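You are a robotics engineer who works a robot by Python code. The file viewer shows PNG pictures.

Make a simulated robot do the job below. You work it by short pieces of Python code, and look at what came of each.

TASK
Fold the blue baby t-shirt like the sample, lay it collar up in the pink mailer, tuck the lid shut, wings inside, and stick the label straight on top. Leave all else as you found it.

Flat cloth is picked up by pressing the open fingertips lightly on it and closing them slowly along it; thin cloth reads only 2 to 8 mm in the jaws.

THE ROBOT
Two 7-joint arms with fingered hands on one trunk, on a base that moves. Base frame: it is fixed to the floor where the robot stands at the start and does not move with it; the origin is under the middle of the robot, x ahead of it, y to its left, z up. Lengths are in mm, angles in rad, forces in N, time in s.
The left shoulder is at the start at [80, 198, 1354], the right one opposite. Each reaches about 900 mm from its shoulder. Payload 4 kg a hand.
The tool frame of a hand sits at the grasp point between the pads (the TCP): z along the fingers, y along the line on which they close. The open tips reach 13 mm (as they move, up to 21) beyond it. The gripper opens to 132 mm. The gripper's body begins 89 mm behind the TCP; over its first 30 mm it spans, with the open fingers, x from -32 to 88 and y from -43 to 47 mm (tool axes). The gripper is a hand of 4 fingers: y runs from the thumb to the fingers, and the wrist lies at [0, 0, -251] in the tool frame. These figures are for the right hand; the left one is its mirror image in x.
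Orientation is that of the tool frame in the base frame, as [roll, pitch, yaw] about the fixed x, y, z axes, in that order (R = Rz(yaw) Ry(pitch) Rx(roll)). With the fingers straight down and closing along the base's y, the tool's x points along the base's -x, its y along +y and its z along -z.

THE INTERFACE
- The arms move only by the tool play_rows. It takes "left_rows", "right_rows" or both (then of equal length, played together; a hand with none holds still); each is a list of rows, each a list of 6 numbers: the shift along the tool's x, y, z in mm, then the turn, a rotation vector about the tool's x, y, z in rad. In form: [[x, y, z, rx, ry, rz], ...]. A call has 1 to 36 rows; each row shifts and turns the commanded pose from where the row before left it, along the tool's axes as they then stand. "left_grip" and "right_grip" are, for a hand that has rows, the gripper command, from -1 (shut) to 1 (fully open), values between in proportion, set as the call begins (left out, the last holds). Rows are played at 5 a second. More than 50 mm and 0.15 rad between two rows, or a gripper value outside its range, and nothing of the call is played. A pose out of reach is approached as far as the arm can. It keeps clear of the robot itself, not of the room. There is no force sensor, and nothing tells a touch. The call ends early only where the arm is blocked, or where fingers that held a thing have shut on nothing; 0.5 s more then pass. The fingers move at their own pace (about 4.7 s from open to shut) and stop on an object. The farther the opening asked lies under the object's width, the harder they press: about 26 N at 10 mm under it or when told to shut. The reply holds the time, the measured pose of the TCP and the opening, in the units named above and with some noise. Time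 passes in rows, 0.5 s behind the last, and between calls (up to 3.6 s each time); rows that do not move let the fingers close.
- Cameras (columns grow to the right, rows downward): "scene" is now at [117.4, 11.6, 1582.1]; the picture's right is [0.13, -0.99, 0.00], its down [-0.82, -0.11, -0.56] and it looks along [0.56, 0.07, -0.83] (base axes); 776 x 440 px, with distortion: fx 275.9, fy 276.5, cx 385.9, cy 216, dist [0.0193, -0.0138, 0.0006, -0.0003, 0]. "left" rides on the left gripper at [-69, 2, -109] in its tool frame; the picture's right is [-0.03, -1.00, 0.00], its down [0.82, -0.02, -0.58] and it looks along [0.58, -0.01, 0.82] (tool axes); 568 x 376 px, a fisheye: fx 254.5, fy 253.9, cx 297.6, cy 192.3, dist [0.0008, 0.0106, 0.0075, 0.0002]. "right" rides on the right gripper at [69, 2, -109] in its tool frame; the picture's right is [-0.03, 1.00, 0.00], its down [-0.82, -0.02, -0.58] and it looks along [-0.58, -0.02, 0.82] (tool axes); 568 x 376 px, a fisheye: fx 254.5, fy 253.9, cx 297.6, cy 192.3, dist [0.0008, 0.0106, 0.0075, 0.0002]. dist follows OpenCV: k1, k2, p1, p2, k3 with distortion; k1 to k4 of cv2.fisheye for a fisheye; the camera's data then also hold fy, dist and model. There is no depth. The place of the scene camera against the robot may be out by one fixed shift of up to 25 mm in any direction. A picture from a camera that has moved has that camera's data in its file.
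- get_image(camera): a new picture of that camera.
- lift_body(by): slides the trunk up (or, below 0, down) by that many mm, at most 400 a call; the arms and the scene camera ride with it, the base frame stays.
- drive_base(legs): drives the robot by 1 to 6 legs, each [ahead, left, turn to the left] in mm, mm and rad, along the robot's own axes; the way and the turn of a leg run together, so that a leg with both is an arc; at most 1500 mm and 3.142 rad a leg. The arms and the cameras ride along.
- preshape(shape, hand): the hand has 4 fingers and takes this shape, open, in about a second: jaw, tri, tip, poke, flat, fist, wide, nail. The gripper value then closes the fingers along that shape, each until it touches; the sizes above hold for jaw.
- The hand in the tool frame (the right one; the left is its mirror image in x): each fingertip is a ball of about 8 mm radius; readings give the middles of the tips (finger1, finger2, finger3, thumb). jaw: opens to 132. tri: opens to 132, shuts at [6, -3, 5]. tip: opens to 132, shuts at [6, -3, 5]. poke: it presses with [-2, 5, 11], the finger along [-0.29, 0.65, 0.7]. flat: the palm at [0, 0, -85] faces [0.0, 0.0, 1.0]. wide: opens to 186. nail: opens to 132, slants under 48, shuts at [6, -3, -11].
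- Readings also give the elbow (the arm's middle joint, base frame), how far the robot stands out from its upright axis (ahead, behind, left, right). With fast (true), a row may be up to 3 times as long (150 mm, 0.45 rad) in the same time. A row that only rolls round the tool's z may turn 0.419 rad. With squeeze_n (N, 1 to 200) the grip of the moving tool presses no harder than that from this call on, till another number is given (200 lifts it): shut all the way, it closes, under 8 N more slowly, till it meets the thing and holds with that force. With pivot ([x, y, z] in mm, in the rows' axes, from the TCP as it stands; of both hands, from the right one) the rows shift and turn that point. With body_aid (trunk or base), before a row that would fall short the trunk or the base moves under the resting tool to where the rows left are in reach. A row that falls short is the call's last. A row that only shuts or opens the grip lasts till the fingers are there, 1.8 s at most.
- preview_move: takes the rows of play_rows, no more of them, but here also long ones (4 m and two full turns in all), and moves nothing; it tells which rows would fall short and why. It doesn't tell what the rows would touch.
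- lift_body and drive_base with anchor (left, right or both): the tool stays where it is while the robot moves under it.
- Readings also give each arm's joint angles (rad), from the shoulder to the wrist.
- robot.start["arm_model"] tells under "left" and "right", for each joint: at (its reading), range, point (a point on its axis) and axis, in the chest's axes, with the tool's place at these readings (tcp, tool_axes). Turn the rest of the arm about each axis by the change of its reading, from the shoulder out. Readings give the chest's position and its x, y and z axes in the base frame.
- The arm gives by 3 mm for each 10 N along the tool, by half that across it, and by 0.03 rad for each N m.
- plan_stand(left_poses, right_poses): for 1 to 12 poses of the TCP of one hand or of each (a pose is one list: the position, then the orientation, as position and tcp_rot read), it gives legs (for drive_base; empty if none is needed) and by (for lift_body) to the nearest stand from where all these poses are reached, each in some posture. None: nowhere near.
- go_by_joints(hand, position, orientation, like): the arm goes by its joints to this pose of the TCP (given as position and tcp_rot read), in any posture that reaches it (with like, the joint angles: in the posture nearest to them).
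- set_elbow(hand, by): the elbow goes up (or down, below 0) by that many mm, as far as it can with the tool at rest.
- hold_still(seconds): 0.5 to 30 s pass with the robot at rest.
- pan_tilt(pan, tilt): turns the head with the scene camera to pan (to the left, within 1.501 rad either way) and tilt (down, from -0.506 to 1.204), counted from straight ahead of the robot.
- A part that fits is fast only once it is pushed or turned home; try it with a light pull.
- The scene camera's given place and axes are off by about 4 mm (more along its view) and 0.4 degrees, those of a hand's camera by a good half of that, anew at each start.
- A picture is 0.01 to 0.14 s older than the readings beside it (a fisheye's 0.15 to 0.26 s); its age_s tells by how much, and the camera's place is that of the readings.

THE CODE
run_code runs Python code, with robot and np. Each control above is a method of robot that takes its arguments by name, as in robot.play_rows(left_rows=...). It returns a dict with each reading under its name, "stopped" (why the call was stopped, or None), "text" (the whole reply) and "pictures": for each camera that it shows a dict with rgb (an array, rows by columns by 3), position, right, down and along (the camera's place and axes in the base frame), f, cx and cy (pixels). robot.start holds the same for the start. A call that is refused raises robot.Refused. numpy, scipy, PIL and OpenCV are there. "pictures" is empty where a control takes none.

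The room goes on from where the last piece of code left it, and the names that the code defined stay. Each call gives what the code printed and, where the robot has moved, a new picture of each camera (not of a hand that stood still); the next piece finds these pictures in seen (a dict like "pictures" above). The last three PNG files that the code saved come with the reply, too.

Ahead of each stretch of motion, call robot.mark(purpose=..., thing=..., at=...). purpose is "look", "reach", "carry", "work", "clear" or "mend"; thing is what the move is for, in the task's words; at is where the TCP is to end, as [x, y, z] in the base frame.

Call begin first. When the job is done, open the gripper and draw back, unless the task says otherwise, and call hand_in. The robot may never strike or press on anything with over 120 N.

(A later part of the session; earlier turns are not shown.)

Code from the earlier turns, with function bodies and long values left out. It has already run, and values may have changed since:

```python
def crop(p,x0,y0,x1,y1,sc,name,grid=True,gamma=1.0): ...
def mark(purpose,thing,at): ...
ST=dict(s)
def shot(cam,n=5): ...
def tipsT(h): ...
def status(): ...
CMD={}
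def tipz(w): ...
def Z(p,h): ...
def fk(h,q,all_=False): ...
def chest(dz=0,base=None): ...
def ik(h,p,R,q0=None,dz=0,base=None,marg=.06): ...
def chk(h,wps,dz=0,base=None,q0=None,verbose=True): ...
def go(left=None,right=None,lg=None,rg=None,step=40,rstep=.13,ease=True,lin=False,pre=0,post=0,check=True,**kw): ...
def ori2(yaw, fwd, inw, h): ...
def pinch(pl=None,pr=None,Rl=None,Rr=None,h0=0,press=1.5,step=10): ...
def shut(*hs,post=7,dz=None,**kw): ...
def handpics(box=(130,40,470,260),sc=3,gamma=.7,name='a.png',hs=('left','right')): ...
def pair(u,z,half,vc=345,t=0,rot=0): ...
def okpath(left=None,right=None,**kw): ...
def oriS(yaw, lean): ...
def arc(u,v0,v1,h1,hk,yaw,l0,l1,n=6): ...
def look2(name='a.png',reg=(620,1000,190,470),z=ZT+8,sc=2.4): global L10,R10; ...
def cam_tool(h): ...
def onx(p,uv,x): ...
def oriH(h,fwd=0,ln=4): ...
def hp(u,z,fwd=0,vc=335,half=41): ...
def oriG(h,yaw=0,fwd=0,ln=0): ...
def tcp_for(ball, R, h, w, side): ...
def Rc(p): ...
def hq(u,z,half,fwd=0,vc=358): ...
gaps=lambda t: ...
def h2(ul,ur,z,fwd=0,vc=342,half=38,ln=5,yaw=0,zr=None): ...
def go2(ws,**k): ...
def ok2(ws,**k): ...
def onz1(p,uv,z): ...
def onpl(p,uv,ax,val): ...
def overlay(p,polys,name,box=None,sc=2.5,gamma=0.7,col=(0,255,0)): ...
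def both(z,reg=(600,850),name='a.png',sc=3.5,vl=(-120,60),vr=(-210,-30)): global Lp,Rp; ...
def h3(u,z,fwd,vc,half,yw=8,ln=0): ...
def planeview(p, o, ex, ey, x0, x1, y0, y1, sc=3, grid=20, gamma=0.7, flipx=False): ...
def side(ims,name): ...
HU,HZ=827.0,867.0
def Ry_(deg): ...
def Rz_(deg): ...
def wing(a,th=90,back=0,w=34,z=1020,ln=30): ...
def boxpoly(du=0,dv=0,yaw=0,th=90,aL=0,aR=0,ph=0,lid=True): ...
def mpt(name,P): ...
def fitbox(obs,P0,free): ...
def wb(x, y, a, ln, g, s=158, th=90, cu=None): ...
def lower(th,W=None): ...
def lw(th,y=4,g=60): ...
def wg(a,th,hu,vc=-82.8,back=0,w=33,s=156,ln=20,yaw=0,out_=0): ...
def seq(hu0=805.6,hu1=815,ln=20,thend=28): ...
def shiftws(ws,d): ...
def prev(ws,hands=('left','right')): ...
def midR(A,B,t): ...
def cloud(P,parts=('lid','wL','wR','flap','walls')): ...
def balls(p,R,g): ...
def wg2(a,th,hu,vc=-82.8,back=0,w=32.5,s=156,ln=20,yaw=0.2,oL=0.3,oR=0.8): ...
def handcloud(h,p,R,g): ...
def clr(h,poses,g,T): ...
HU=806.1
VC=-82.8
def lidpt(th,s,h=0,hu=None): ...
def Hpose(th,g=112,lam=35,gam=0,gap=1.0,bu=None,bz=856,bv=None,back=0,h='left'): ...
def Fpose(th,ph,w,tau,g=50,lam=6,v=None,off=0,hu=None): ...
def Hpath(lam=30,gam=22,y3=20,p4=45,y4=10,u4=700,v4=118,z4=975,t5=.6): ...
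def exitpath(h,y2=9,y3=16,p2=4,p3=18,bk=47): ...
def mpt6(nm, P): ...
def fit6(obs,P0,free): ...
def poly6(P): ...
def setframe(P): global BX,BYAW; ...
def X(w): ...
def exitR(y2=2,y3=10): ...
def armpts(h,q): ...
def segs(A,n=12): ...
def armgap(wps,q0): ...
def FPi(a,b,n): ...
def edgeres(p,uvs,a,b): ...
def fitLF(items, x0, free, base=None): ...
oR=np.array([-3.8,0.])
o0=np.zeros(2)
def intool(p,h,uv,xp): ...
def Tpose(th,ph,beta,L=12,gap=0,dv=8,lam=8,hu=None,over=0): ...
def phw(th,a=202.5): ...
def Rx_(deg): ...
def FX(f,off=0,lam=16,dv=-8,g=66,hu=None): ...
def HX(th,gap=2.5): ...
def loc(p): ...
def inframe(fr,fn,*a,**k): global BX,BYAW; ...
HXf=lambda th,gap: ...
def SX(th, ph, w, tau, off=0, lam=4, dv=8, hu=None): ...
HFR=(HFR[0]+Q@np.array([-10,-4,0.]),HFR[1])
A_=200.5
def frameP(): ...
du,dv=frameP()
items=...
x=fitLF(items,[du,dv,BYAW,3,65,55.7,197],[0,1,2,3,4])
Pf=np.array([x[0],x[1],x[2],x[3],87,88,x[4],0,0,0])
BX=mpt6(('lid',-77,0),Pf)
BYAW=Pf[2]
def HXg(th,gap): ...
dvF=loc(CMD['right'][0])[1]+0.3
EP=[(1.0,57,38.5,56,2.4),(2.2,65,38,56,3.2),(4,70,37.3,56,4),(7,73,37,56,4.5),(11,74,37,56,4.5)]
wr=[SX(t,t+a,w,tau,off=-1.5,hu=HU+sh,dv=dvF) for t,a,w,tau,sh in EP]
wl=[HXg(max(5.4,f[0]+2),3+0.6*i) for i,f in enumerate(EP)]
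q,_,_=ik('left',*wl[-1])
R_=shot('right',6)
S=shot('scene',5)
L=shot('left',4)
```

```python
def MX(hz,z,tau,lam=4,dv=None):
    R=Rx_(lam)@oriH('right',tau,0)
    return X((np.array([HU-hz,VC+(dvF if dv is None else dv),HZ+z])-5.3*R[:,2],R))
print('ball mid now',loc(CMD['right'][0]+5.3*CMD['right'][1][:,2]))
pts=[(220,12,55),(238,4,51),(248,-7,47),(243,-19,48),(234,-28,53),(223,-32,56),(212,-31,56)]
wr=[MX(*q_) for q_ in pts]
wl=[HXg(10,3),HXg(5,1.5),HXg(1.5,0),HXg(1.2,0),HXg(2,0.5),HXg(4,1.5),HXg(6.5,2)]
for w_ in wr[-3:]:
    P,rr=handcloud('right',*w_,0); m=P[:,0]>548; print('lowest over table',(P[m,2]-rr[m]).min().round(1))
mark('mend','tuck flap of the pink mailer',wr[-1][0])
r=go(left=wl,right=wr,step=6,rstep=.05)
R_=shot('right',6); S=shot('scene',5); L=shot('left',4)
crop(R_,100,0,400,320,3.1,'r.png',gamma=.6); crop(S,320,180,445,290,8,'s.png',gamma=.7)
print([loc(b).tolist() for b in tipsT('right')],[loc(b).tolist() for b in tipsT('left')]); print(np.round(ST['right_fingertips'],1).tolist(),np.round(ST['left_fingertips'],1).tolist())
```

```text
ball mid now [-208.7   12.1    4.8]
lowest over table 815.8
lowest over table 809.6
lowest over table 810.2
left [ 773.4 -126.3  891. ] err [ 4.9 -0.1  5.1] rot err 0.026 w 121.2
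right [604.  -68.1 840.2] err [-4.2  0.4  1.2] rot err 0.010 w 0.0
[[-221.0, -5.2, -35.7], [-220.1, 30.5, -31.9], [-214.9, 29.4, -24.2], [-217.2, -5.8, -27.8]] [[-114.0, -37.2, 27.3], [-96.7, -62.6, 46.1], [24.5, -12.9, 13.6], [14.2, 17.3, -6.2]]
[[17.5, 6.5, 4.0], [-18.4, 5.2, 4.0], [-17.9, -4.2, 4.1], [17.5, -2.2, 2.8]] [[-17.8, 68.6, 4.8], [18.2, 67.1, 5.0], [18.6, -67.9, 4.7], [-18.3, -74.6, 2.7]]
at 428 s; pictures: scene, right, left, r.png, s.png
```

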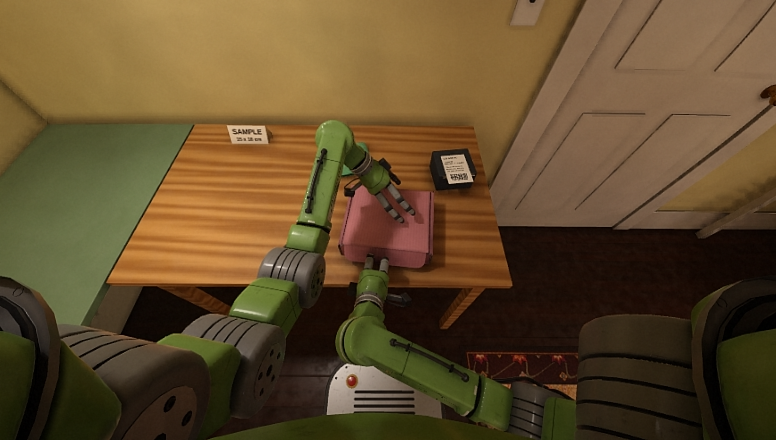

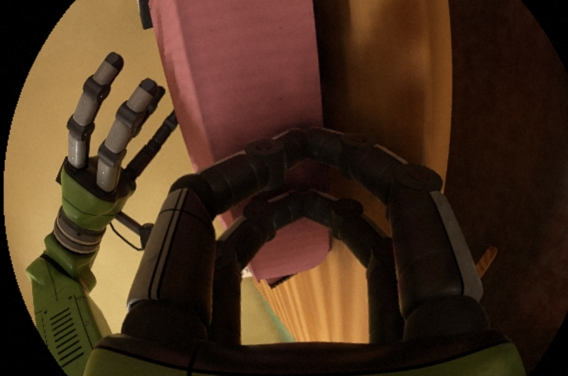

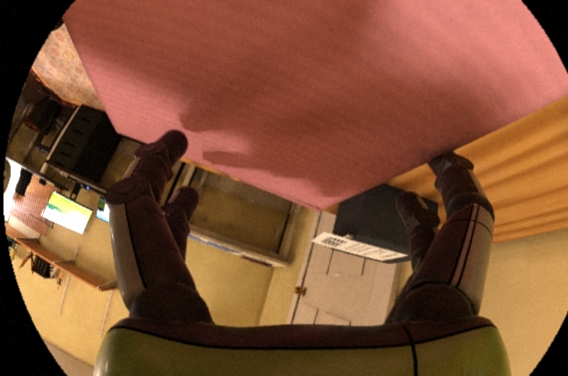

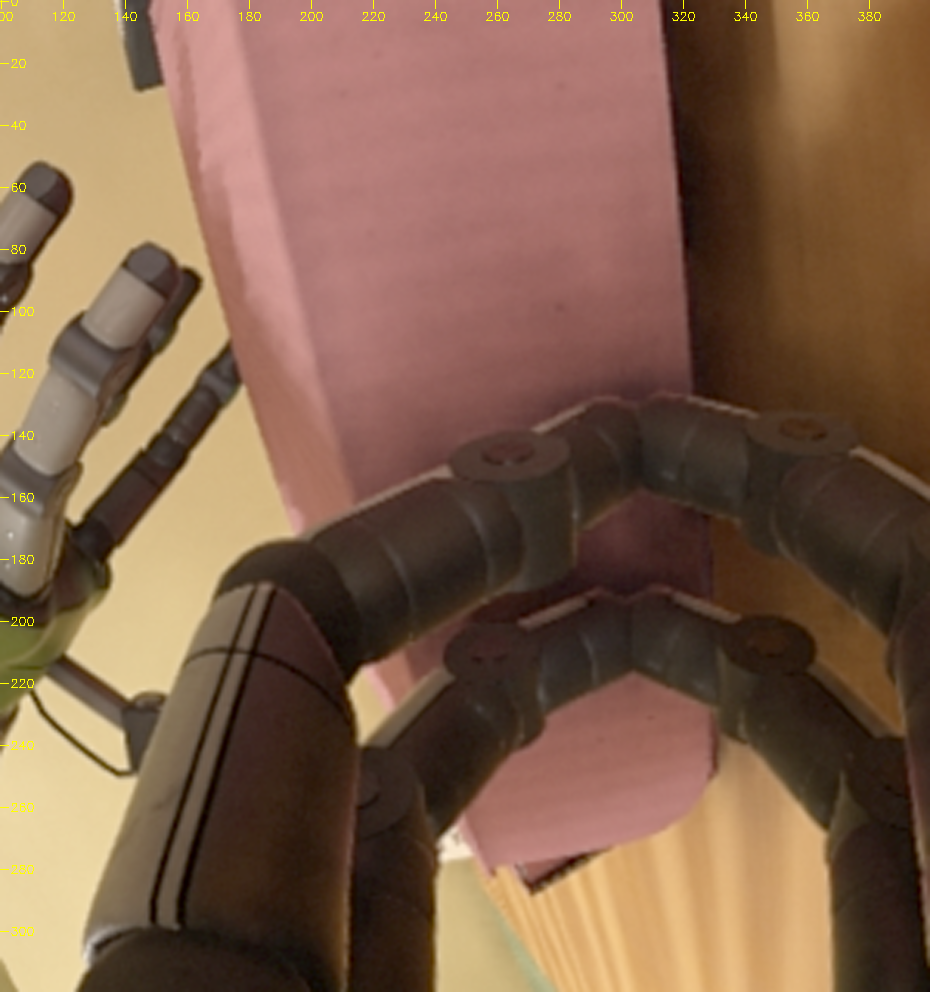

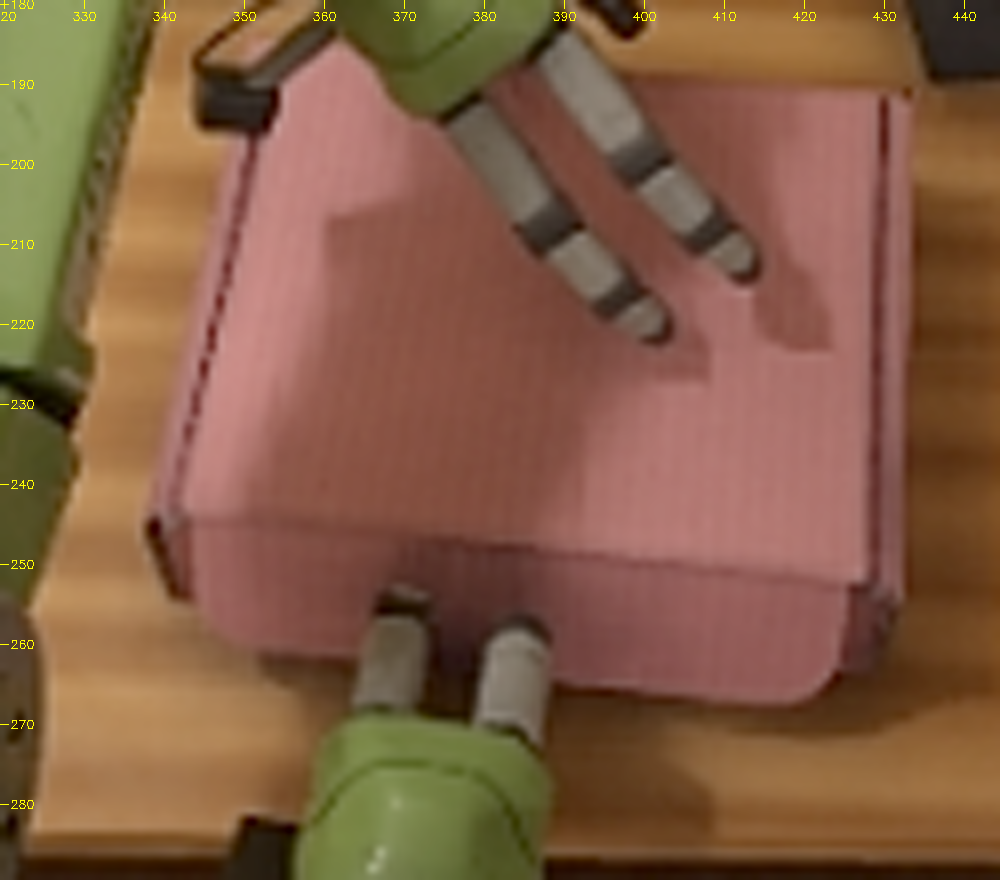

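```python
du,dv=frameP()
items=[(R_,'crease',(177,20),oR),(R_,'crease',(193,85),oR),(R_,'crease',(211,150),oR),(R_,'creaseL',(258,281),oR),(R_,'tip',(314,20),oR),(R_,'tip',(321,90),oR),(R_,'tip',(330,230),oR),(R_,('box',(626,45,866)),(271,287),oR),
(R_,'hinge',(157,45),oR),(R_,'hinge',(185,140),oR),
(S,'crease',(350,244.5),o0),(S,'crease',(410,250.3),o0),(S,'tip',(356,261),o0),(S,'tip',(405,266.5),o0),(S,('box',(626,45,866)),(337.7,245),o0),(S,('box',(626,-200,866)),(432,254.3),o0),(S,('box',(829.5,-200,866)),(433.3,190.8),o0),
(L,'creaseR',(118,133),o0),(L,'hinge',(345,202),o0),(L,'hinge',(500,129),o0)]
x=fitLF(items,[du,dv,BYAW,3,65,55.7,197],[0,1,2,3,4])
Pf=np.array([x[0],x[1],x[2],x[3],87,88,x[4],0,0,0]); print('hinge',loc(mpt6(('lid',-77,0),Pf)),'crease',loc(mpt6(('lid',-77,197),Pf)),'tip',loc(mpt6(('flap',-77,55.7),Pf)))
overlay(R_,poly6(Pf),'r.png',sc=1.8,gamma=.7); overlay(L,poly6(Pf),'l.png',sc=1.8,gamma=.7); crop(R_,235,235,345,300,9,'s.png',gamma=.5)
```

```text
[1.6, -20.5, -6.5, 1.3, 56.4, 55.7, 197.0] [-3.9, -2.2, -1.8, 0.4, -1.4, 3.7, 3.8, 2.9, 0.5, -0.7, -5.4, -3.5, 1.8, 1.4, -0.8, -0.6, 0.2, -0.4, -1.3, -0.1, -0.8, 1.3, -0.4, -0.7, -4.3, -4.3]
hinge [8.3 3.3 0. ] crease [-188.5   -2.6    4.6] tip [-220.4   -3.6  -41.1]
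at 428 s; pictures: r.png, l.png, s.png
```

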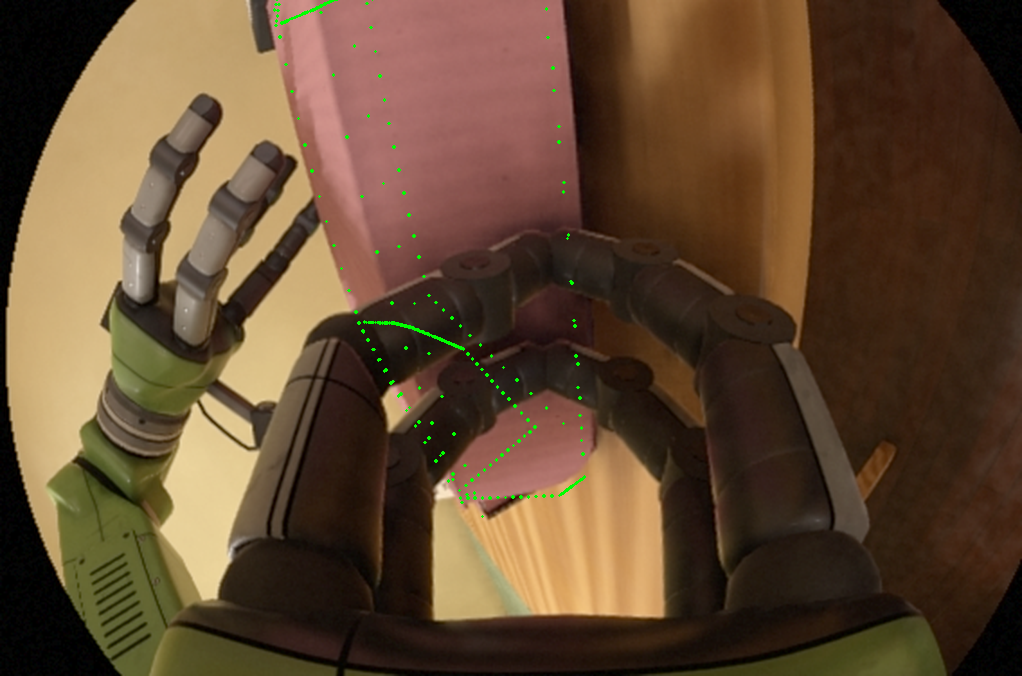

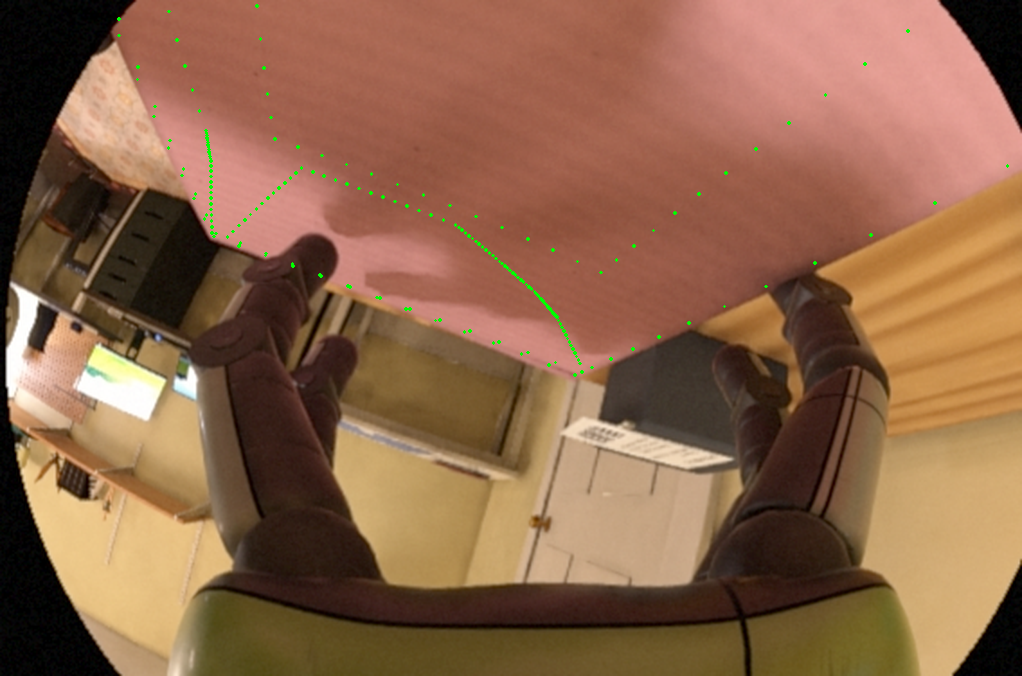

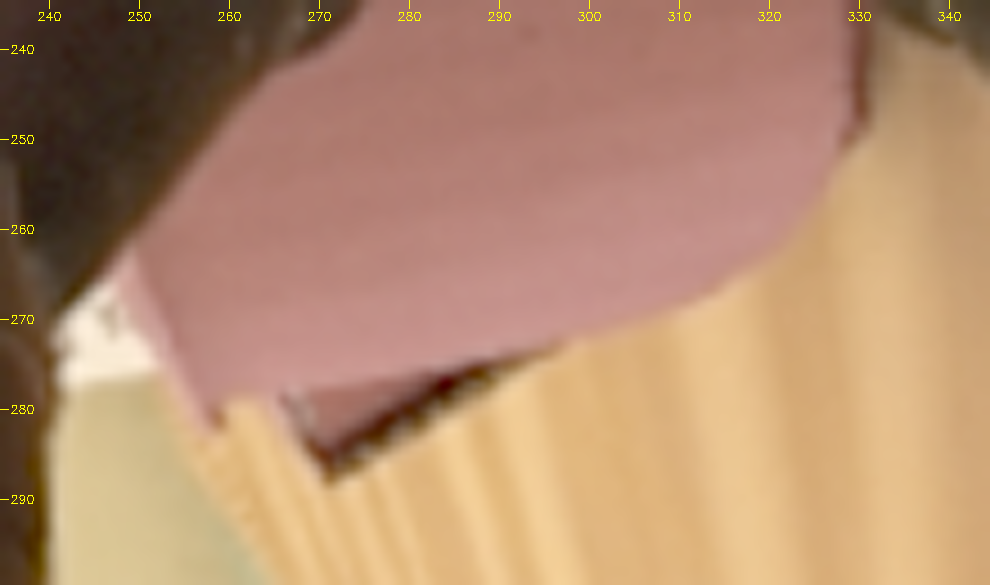

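```python
Q=Rz_(BYAW)
HFR0=HFR
HFR=(HFR0[0]+Q@np.array([11,0,0.]),HFR0[1])
pts=[(214,-31,56),(226,-28,56),(240,-19,56),(250,-11,56),(257,-10,57)]
wr=[MX(*q_,lam=l_) for q_,l_ in zip(pts,(4,4,3,2,1.5))]
wl=[HXg(6.5,2),HXg(7,2),HXg(8,2),HXg(9,2),HXg(10,2)]
mark('mend','tuck flap of the pink mailer',wr[-1][0])
r=go(left=wl,right=wr,step=7,rstep=.05)
R_=shot('right',6); S=shot('scene',5); L=shot('left',4)
crop(R_,100,0,400,320,3.1,'r.png',gamma=.6); crop(S,320,180,445,290,8,'s.png',gamma=.7); crop(L,0,0,568,260,2,'l.png',gamma=.7)
print([loc(b).tolist() for b in tipsT('right')],[loc(b).tolist() for b in tipsT('left')]); print(np.round(ST['right_fingertips'],1).tolist(),np.round(ST['left_fingertips'],1).tolist()); status()
```

```text
left [ 782.7 -129.2  889.4] err [ 1.2 -0.7  1. ] rot err 0.006 w 119.1
right [564.3 -62.1 858.8] err [ 0.6 -0.2 -1.1] rot err 0.006 w 0.0
[[-261.0, -5.4, -16.4], [-260.2, 30.2, -14.9], [-254.0, 30.0, -5.9], [-254.7, -6.1, -7.0]] [[-103.4, -41.0, 30.3], [-84.2, -65.7, 48.1], [33.0, -12.4, 7.5], [14.7, 12.7, -11.5]]
[[17.5, 6.5, 4.0], [-18.1, 5.8, 4.4], [-18.2, -5.1, 4.7], [17.9, -4.8, 4.3]] [[-17.8, 68.6, 4.8], [18.2, 67.1, 5.0], [18.6, -67.9, 4.7], [-17.8, -67.7, 5.2]]
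left [ 782.7 -129.2  889.4] x [0.39, -0.76, 0.51] z [-0.09, -0.59, -0.8] w 119.1 jaw q [-0.18, 0.39, 0.45, 0.97, 1.42, -2.18, -1.68]
right [564.3 -62.1 858.8] x [-0.15, -0.99, -0.03] z [0.83, -0.11, -0.54] w 0.0 jaw q [-1.34, -0.59, 0.63, 1.68, 1.54, 1.9, 0.82]
base [213.  -85.7] -0.002 chest z 1292.8 t 430.3
at 430 s; pictures: scene, right, left, r.png, s.png, l.png
```

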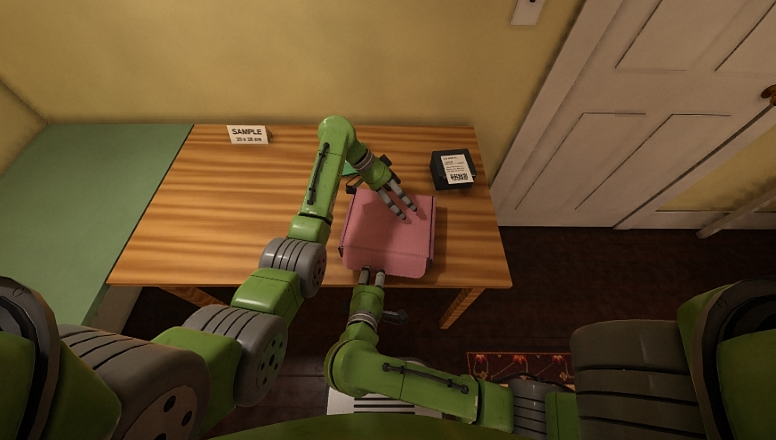

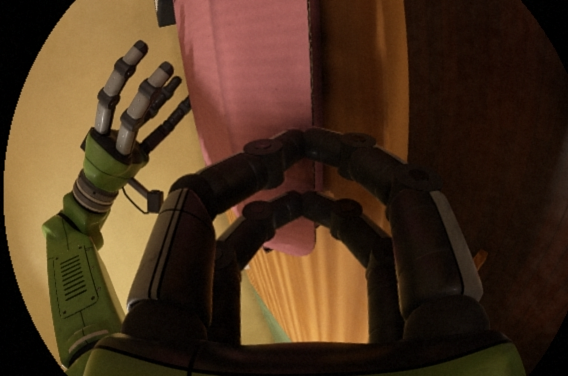

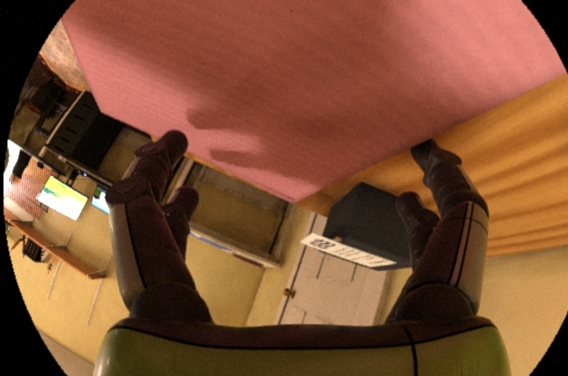

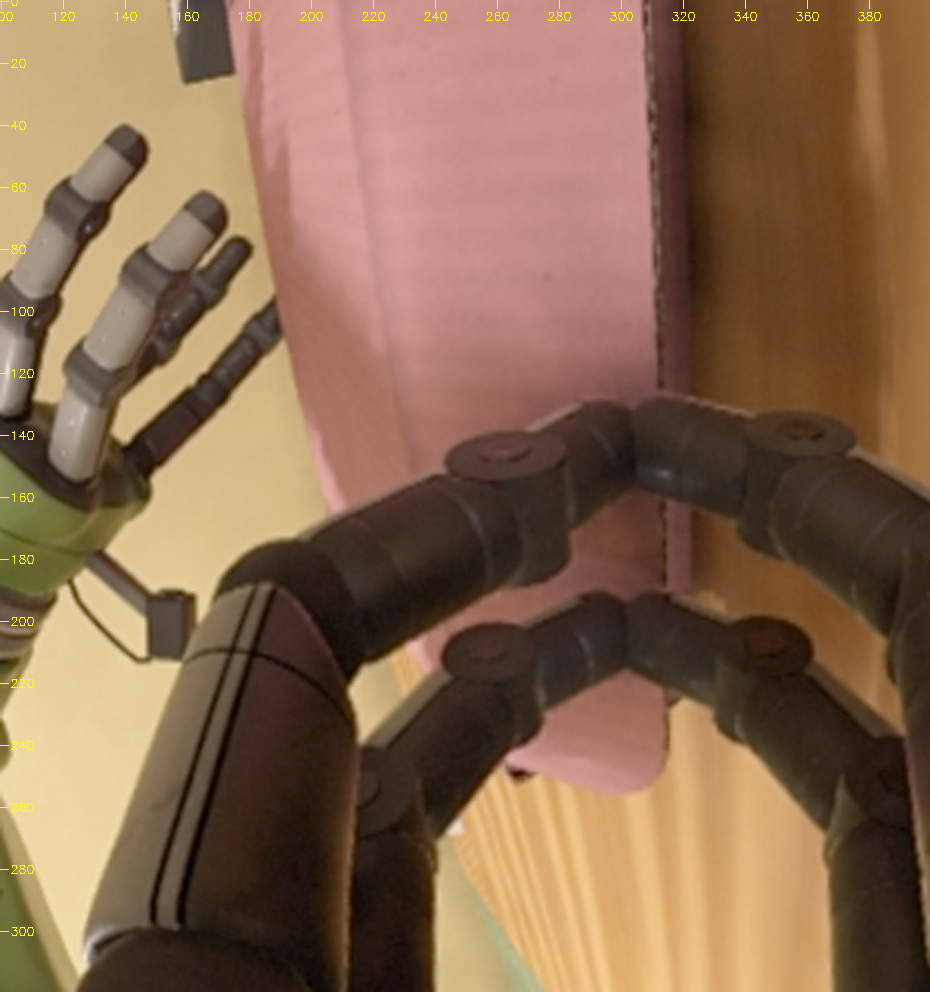

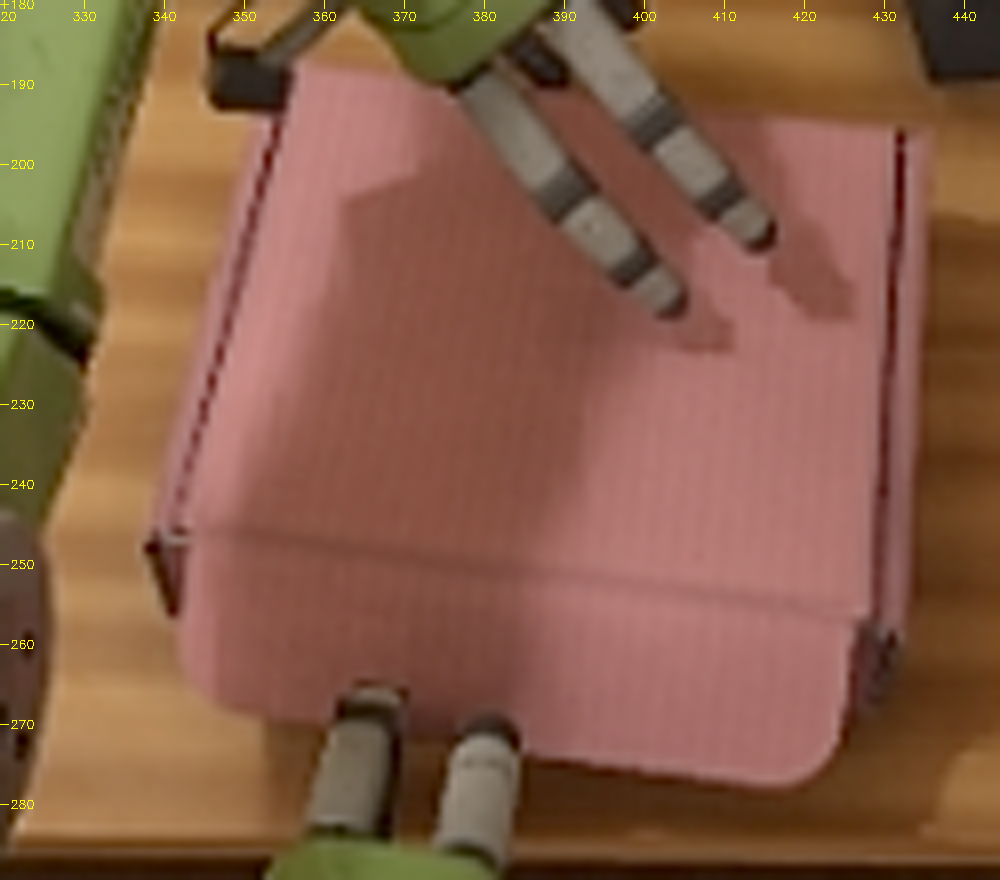

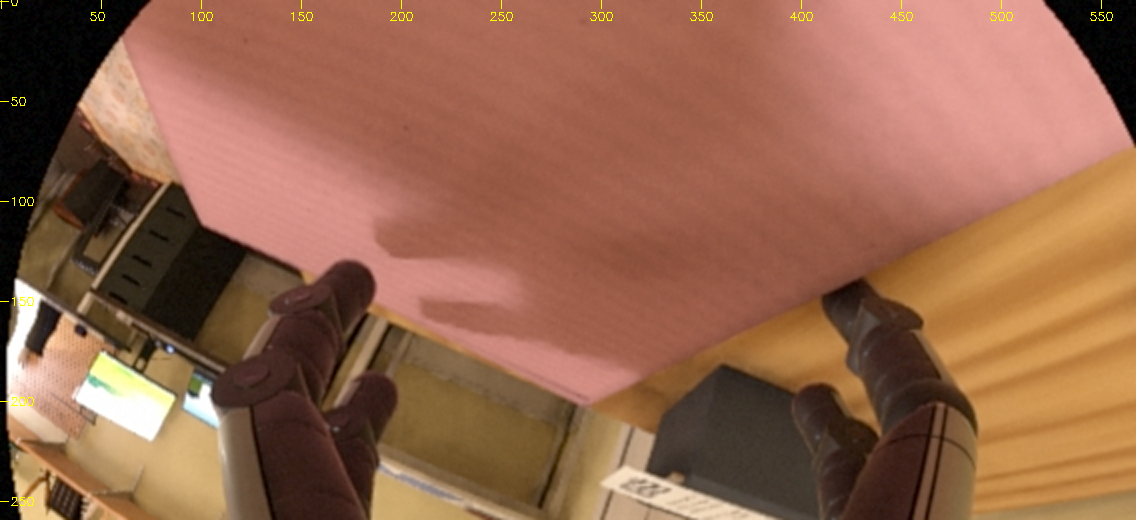

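```python
du,dv=frameP()
items=[(R_,'crease',(211,20),oR),(R_,'crease',(221,85),oR),(R_,'crease',(231,135),oR),(R_,'tip',(309,20),oR),(R_,'tip',(311.5,90),oR),(R_,'tip',(314,180),oR),(R_,'tip',(315,232),oR),(R_,('box',(626,45,866)),(266.5,251.5),oR),
(R_,'hinge',(180,45),oR),(R_,'hinge',(199,135),oR),(R_,'flapL',(285,252),oR),
(S,'crease',(350,246),o0),(S,'crease',(420,255.3),o0),(S,'tip',(356,269.3),o0),(S,'tip',(410,276.8),o0),(S,('box',(626,45,866)),(337.3,247),o0),(S,('box',(626,-200,866)),(432.8,259.5),o0),(S,('box',(829.5,-200,866)),(436,195.7),o0),
(L,'creaseR',(101,112),o0),(L,'hinge',(345,178),o0),(L,'hinge',(500,103),o0)]
x=fitLF(items,[du,dv,BYAW,1,30,55.7,197],[0,1,2,3,4])
x=fitLF(items,[du,dv,BYAW,1,30,55.7,197],[0,1,2,3,4,5,6])
Pf=np.array([x[0],x[1],x[2],x[3],87,88,x[4],0,0,0]); print('hinge',loc(mpt6(('lid',-77,0),Pf)),'crease',loc(mpt6(('lid',-77,197),Pf)),'tip',loc(mpt6(('flap',-77,x[5]),Pf)))
# triangulate the free edge from the scene and right cameras
def plane_of(p,uv1,uv2):
    c=np.array(p['position']); a=onz1(p,uv1,0)-c; b=onz1(p,uv2,0)-c; n=np.cross(a,b); return n/np.linalg.norm(n),c
def line2(A,B):
    (n1,c1),(n2,c2)=A,B; d=np.cross(n1,n2); d/=np.linalg.norm(d); o=[]
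    for v in (-50,10,70):
        e=Rz_(BYAW)[:,1]; p=np.linalg.solve(np.array([n1,n2,e]),[n1@c1,n2@c2,e@BX+v]); o.append(loc(p).tolist())
    return o
print('tip',line2(plane_of(S,(356,269.3),(410,276.8)),plane_of(R_,np.array((309,20))+oR,np.array((315,232))+oR)))
print('crease',line2(plane_of(S,(350,246),(420,255.3)),plane_of(R_,np.array((211,20))+oR,np.array((231,135))+oR)))
print('L back',[loc(onz1(L,uv,868)).tolist() for uv in ((345,178),(400,152),(500,103))])
```

```text
[-10.9, -24.3, -8.0, 1.7, 36.8, 55.7, 197.0] [-1.8, -0.9, 0.3, 1.5, 0.6, -0.1, -0.5, 1.8, 0.9, -2.0, -1.2, 2.1, 0.0, 0.4, 0.9, 1.1, 0.8, 0.8, -1.3, 0.4, -1.0, 0.8, -2.3, 1.0, -0.0, 0.5]
[-11.0, -24.9, -8.2, 1.7, 31.9, 57.8, 195.0] [-1.4, -0.5, 0.7, 0.7, 0.1, -0.4, -0.6, 1.5, 0.4, -2.0, -1.2, 0.2, 0.8, 0.9, -0.2, -0.2, 0.9, 0.7, -1.2, 0.6, -0.6, 1.0, -0.9, 1.6, -0.2, 1.0]
hinge [-3.5 -5.9  0. ] crease [-200.4   -5.9    5.8] tip [-250.3   -5.8  -23.4]
tip [[-249.4, -50.0, -24.3], [-249.5, 10.0, -23.8], [-249.7, 70.0, -23.3]]
crease [[-201.4, -50.0, 8.4], [-200.7, 10.0, 7.2], [-200.1, 70.0, 5.9]]
L back [[-3.4, -35.6, 1.0], [-3.5, 12.2, 1.0], [-4.0, 66.2, 1.0]]
at 430 s; pictures: none, as the robot has not moved
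```

```python
Q=Rz_(BYAW)
HFR=(HFR[0]+Q@np.array([-9,-3,0.]),HFR[1])
BX=mpt6(('lid',-77,0),Pf); BYAW=Pf[2]; BX[2]=867
LS,FL=195.0,57.8
def NX(th,al,w,tau=57,off=0,sh=0,lam=1.5,dv=None):
    t=np.radians(th); a=np.radians(al); r_=9.5+off+6.5*np.sin(np.radians(al-tau))
    hz=LS*np.cos(t)+w*np.cos(a)+r_*np.sin(a)-sh; z=LS*np.sin(t)-w*np.sin(a)+r_*np.cos(a)
    return MX(hz,z,tau,lam=lam,dv=dv)
dvF=loc(CMD['right'][0])[1]; print('dvF',dvF)
ws_=[(1.7,30.2,64.5,57,0.5,0),(1.7,30.2,59.3,57,-1,0.5),(1.7,36,58,57,-1.5,3),(2,42,57,57,-1.5,4.5),(5,42,57,57,-1,5),(11,42,57,57,-1,5.5)]
wr=[NX(*a) for a in ws_]
wl=[HXg(8,2),HXg(7,2),HXg(7,2),HXg(8,2),HXg(10,3),HXg(14,3)]
print([loc(w[0]+5.3*w[1][:,2]).tolist() for w in wr])
mark('work','tuck flap of the pink mailer',wr[-1][0])
r=go(left=wl,right=wr,step=4,rstep=.04,lin=True)
R_=shot('right',6); S=shot('scene',5); L=shot('left',4)
crop(R_,100,0,400,320,3.1,'r.png',gamma=.6); crop(S,320,180,445,290,8,'s.png',gamma=.7); crop(L,0,0,568,260,2,'l.png',gamma=.7)
print([loc(b).tolist() for b in tipsT('right')],[loc(b).tolist() for b in tipsT('left')]); print(np.round(ST['right_fingertips'],1).tolist(),np.round(ST['left_fingertips'],1).tolist())
```

```text
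dvF 17.9
[[-254.2, 17.9, -20.6], [-248.5, 17.9, -19.2], [-242.2, 17.9, -23.7], [-237.0, 17.9, -26.6], [-236.2, 17.9, -16.1], [-232.8, 17.9, 4.1]]
left [ 778.  -131.7  894.2] err [ 2.9 -0.8  2.7] rot err 0.017 w 120.2
right [583.7 -64.9 872.1] err [-0.5 -0.  -1.9] rot err 0.004 w 0.0
[[-237.0, -0.6, -1.5], [-238.3, 36.0, -2.0], [-233.5, 35.4, 7.2], [-232.3, -0.2, 6.0]] [[-103.5, -38.9, 39.0], [-83.0, -62.9, 56.3], [31.2, -9.1, 8.5], [11.9, 14.7, -11.5]]
[[18.5, 4.7, 4.0], [-18.1, 6.7, 3.6], [-17.7, -3.6, 2.6], [17.9, -4.1, 3.9]] [[-17.8, 68.6, 4.8], [18.2, 67.1, 5.0], [18.6, -67.9, 4.7], [-17.9, -68.3, 6.7]]
at 434 s; pictures: scene, right, left, r.png, s.png, l.png
```

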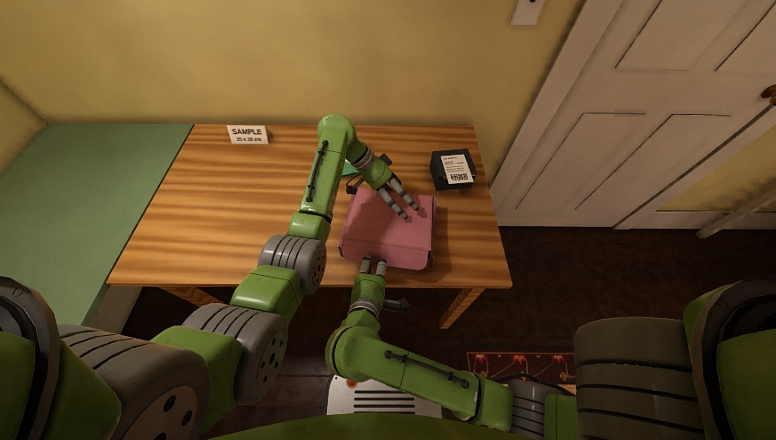

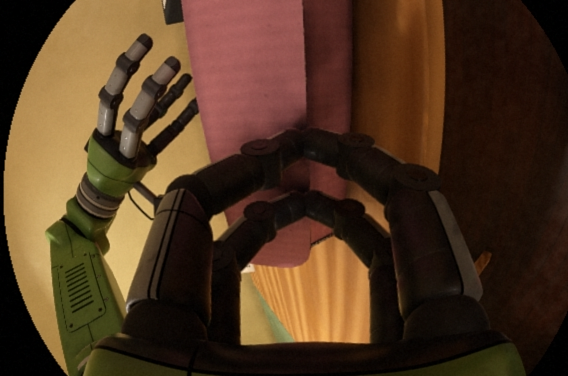

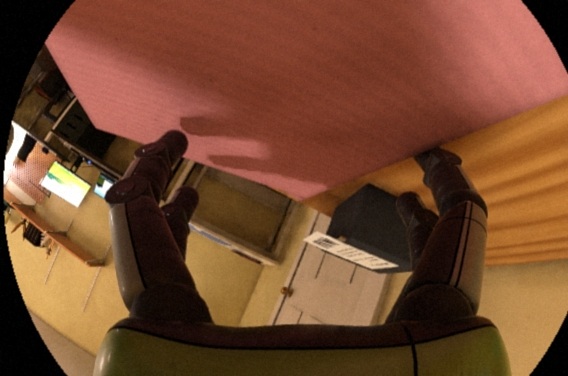

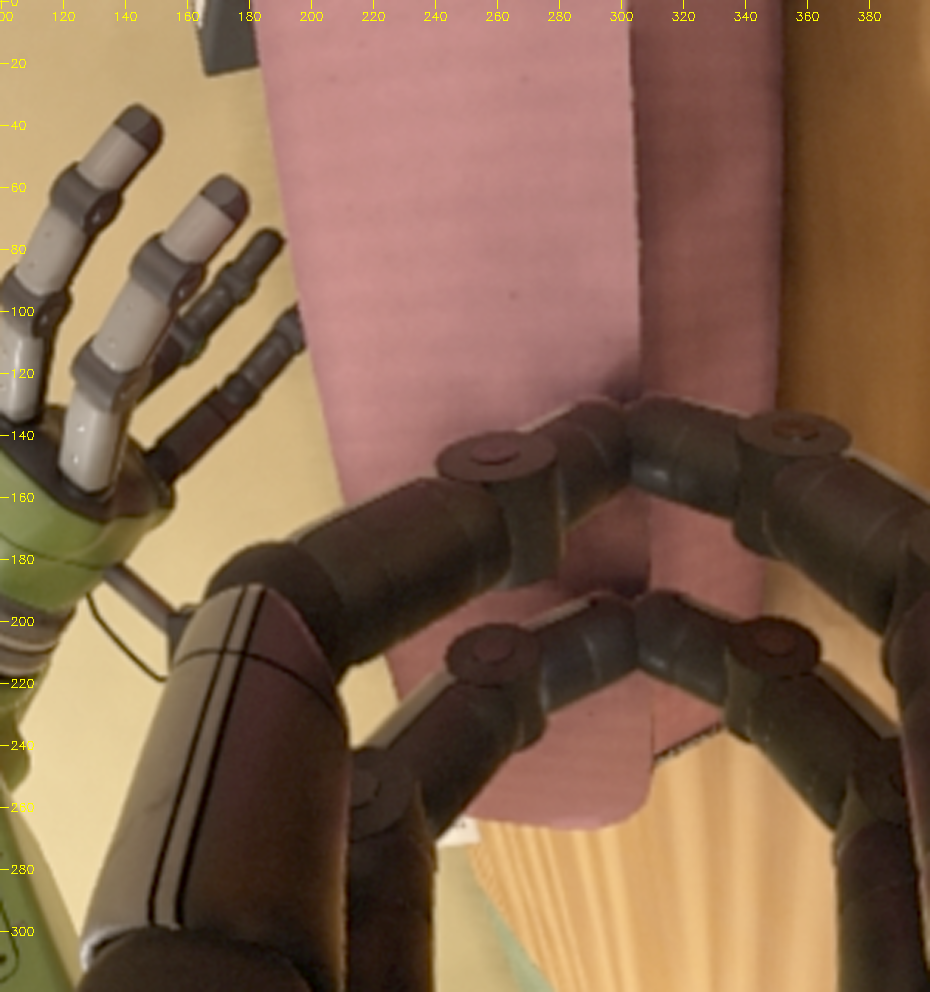

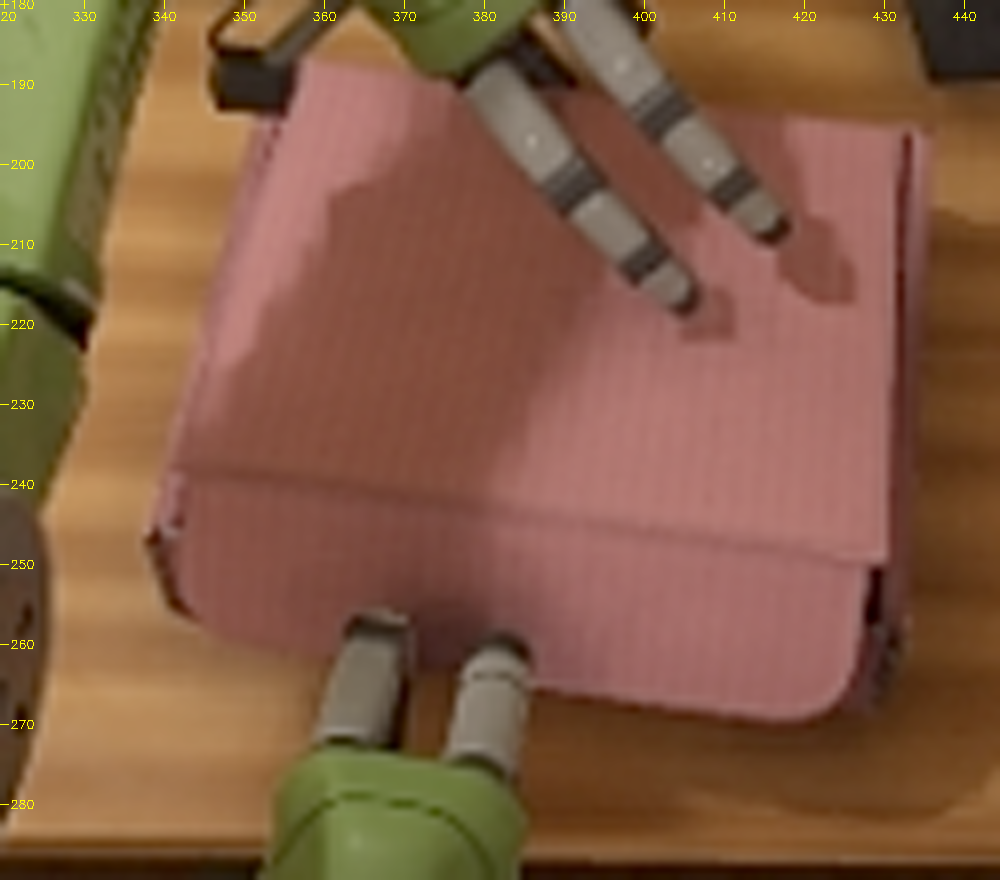

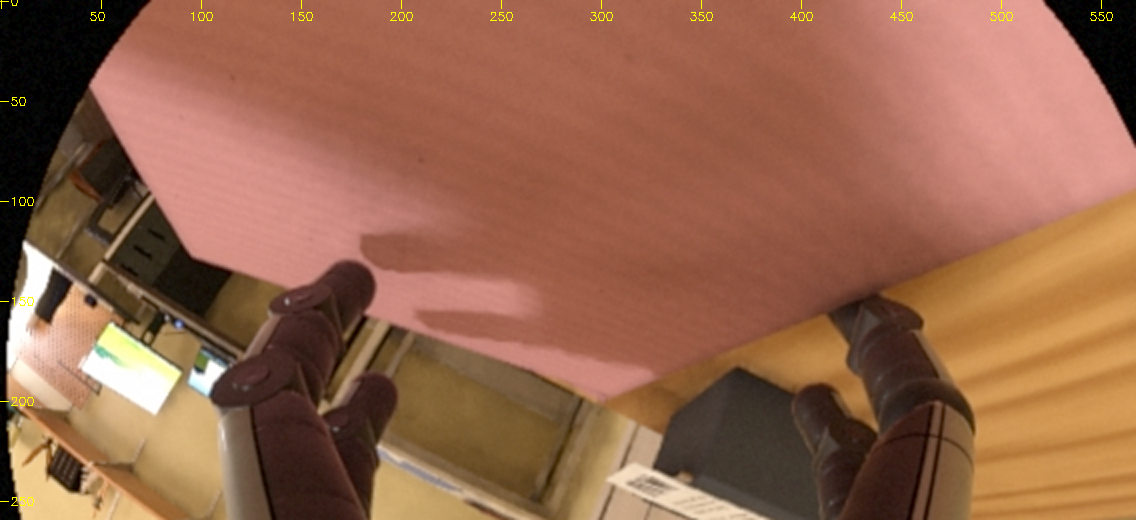

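```python
ws_=[(17,42,57,57,-1,5.5),(22,42,57,57,-1,5.5),(24.5,45,56.5,57,-1,5.8),(24.3,52,55.5,57,-1,6.3),(24,60,54,58,-1,6.8),(23.5,74,51,59,-1,7.5),(23,88,48,60,-1,8)]
wr=[NX(*a) for a in ws_]
wl=[HXg(20,3),HXg(24.5,3),HXg(26,2),HXg(26,2),HXg(26,2),HXg(25.5,2),HXg(25,2)]
print([loc(w[0]+5.3*w[1][:,2]).tolist() for w in wr])
q,_,_=ik('left',*wl[-1]); AL=armpts('left',q); print(armgap(wr,ST['right_joint angles'])[0])
mark('work','tuck flap of the pink mailer',wr[-1][0])
r=go(left=wl,right=wr,step=6,rstep=.04)
R_=shot('right',6); S=shot('scene',5); L=shot('left',4)
crop(R_,100,0,450,320,3.0,'r.png',gamma=.6); crop(S,320,180,445,290,8,'s.png',gamma=.7); crop(L,0,0,568,260,2,'l.png',gamma=.7)
print([loc(b).tolist() for b in tipsT('right')],[loc(b).tolist() for b in tipsT('left')]); print(np.round(ST['right_fingertips'],1).tolist(),np.round(ST['left_fingertips'],1).tolist())
```

```text
[[-227.9, 17.9, 23.9], [-222.2, 17.9, 40.0], [-216.6, 17.9, 46.0], [-211.8, 17.9, 41.4], [-205.9, 17.9, 36.9], [-195.2, 17.9, 31.5], [-184.7, 17.9, 28.6]]
[167, 157, 154, 154, 157, 160, 161]
left [ 785.7 -133.3  900.1] err [ 3.1 -1.   2.7] rot err 0.012 w 119.1
right [630.4 -71.7 897.6] err [-1.2  0.1 -0.7] rot err 0.006 w 0.0
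[[-189.5, -0.6, 24.0], [-190.4, 36.2, 24.2], [-186.4, 35.3, 33.0], [-186.1, 0.1, 31.3]] [[-92.2, -42.0, 55.4], [-68.1, -64.2, 70.5], [34.9, -7.3, 4.4], [10.5, 16.6, -12.0]]
[[18.5, 4.7, 4.0], [-18.3, 6.0, 3.5], [-17.7, -3.6, 2.6], [17.6, -3.3, 3.2]] [[-17.8, 68.6, 4.8], [18.2, 67.1, 5.0], [18.6, -67.9, 4.7], [-19.3, -67.5, 4.4]]
at 438 s; pictures: scene, right, left, r.png, s.png, l.png
```

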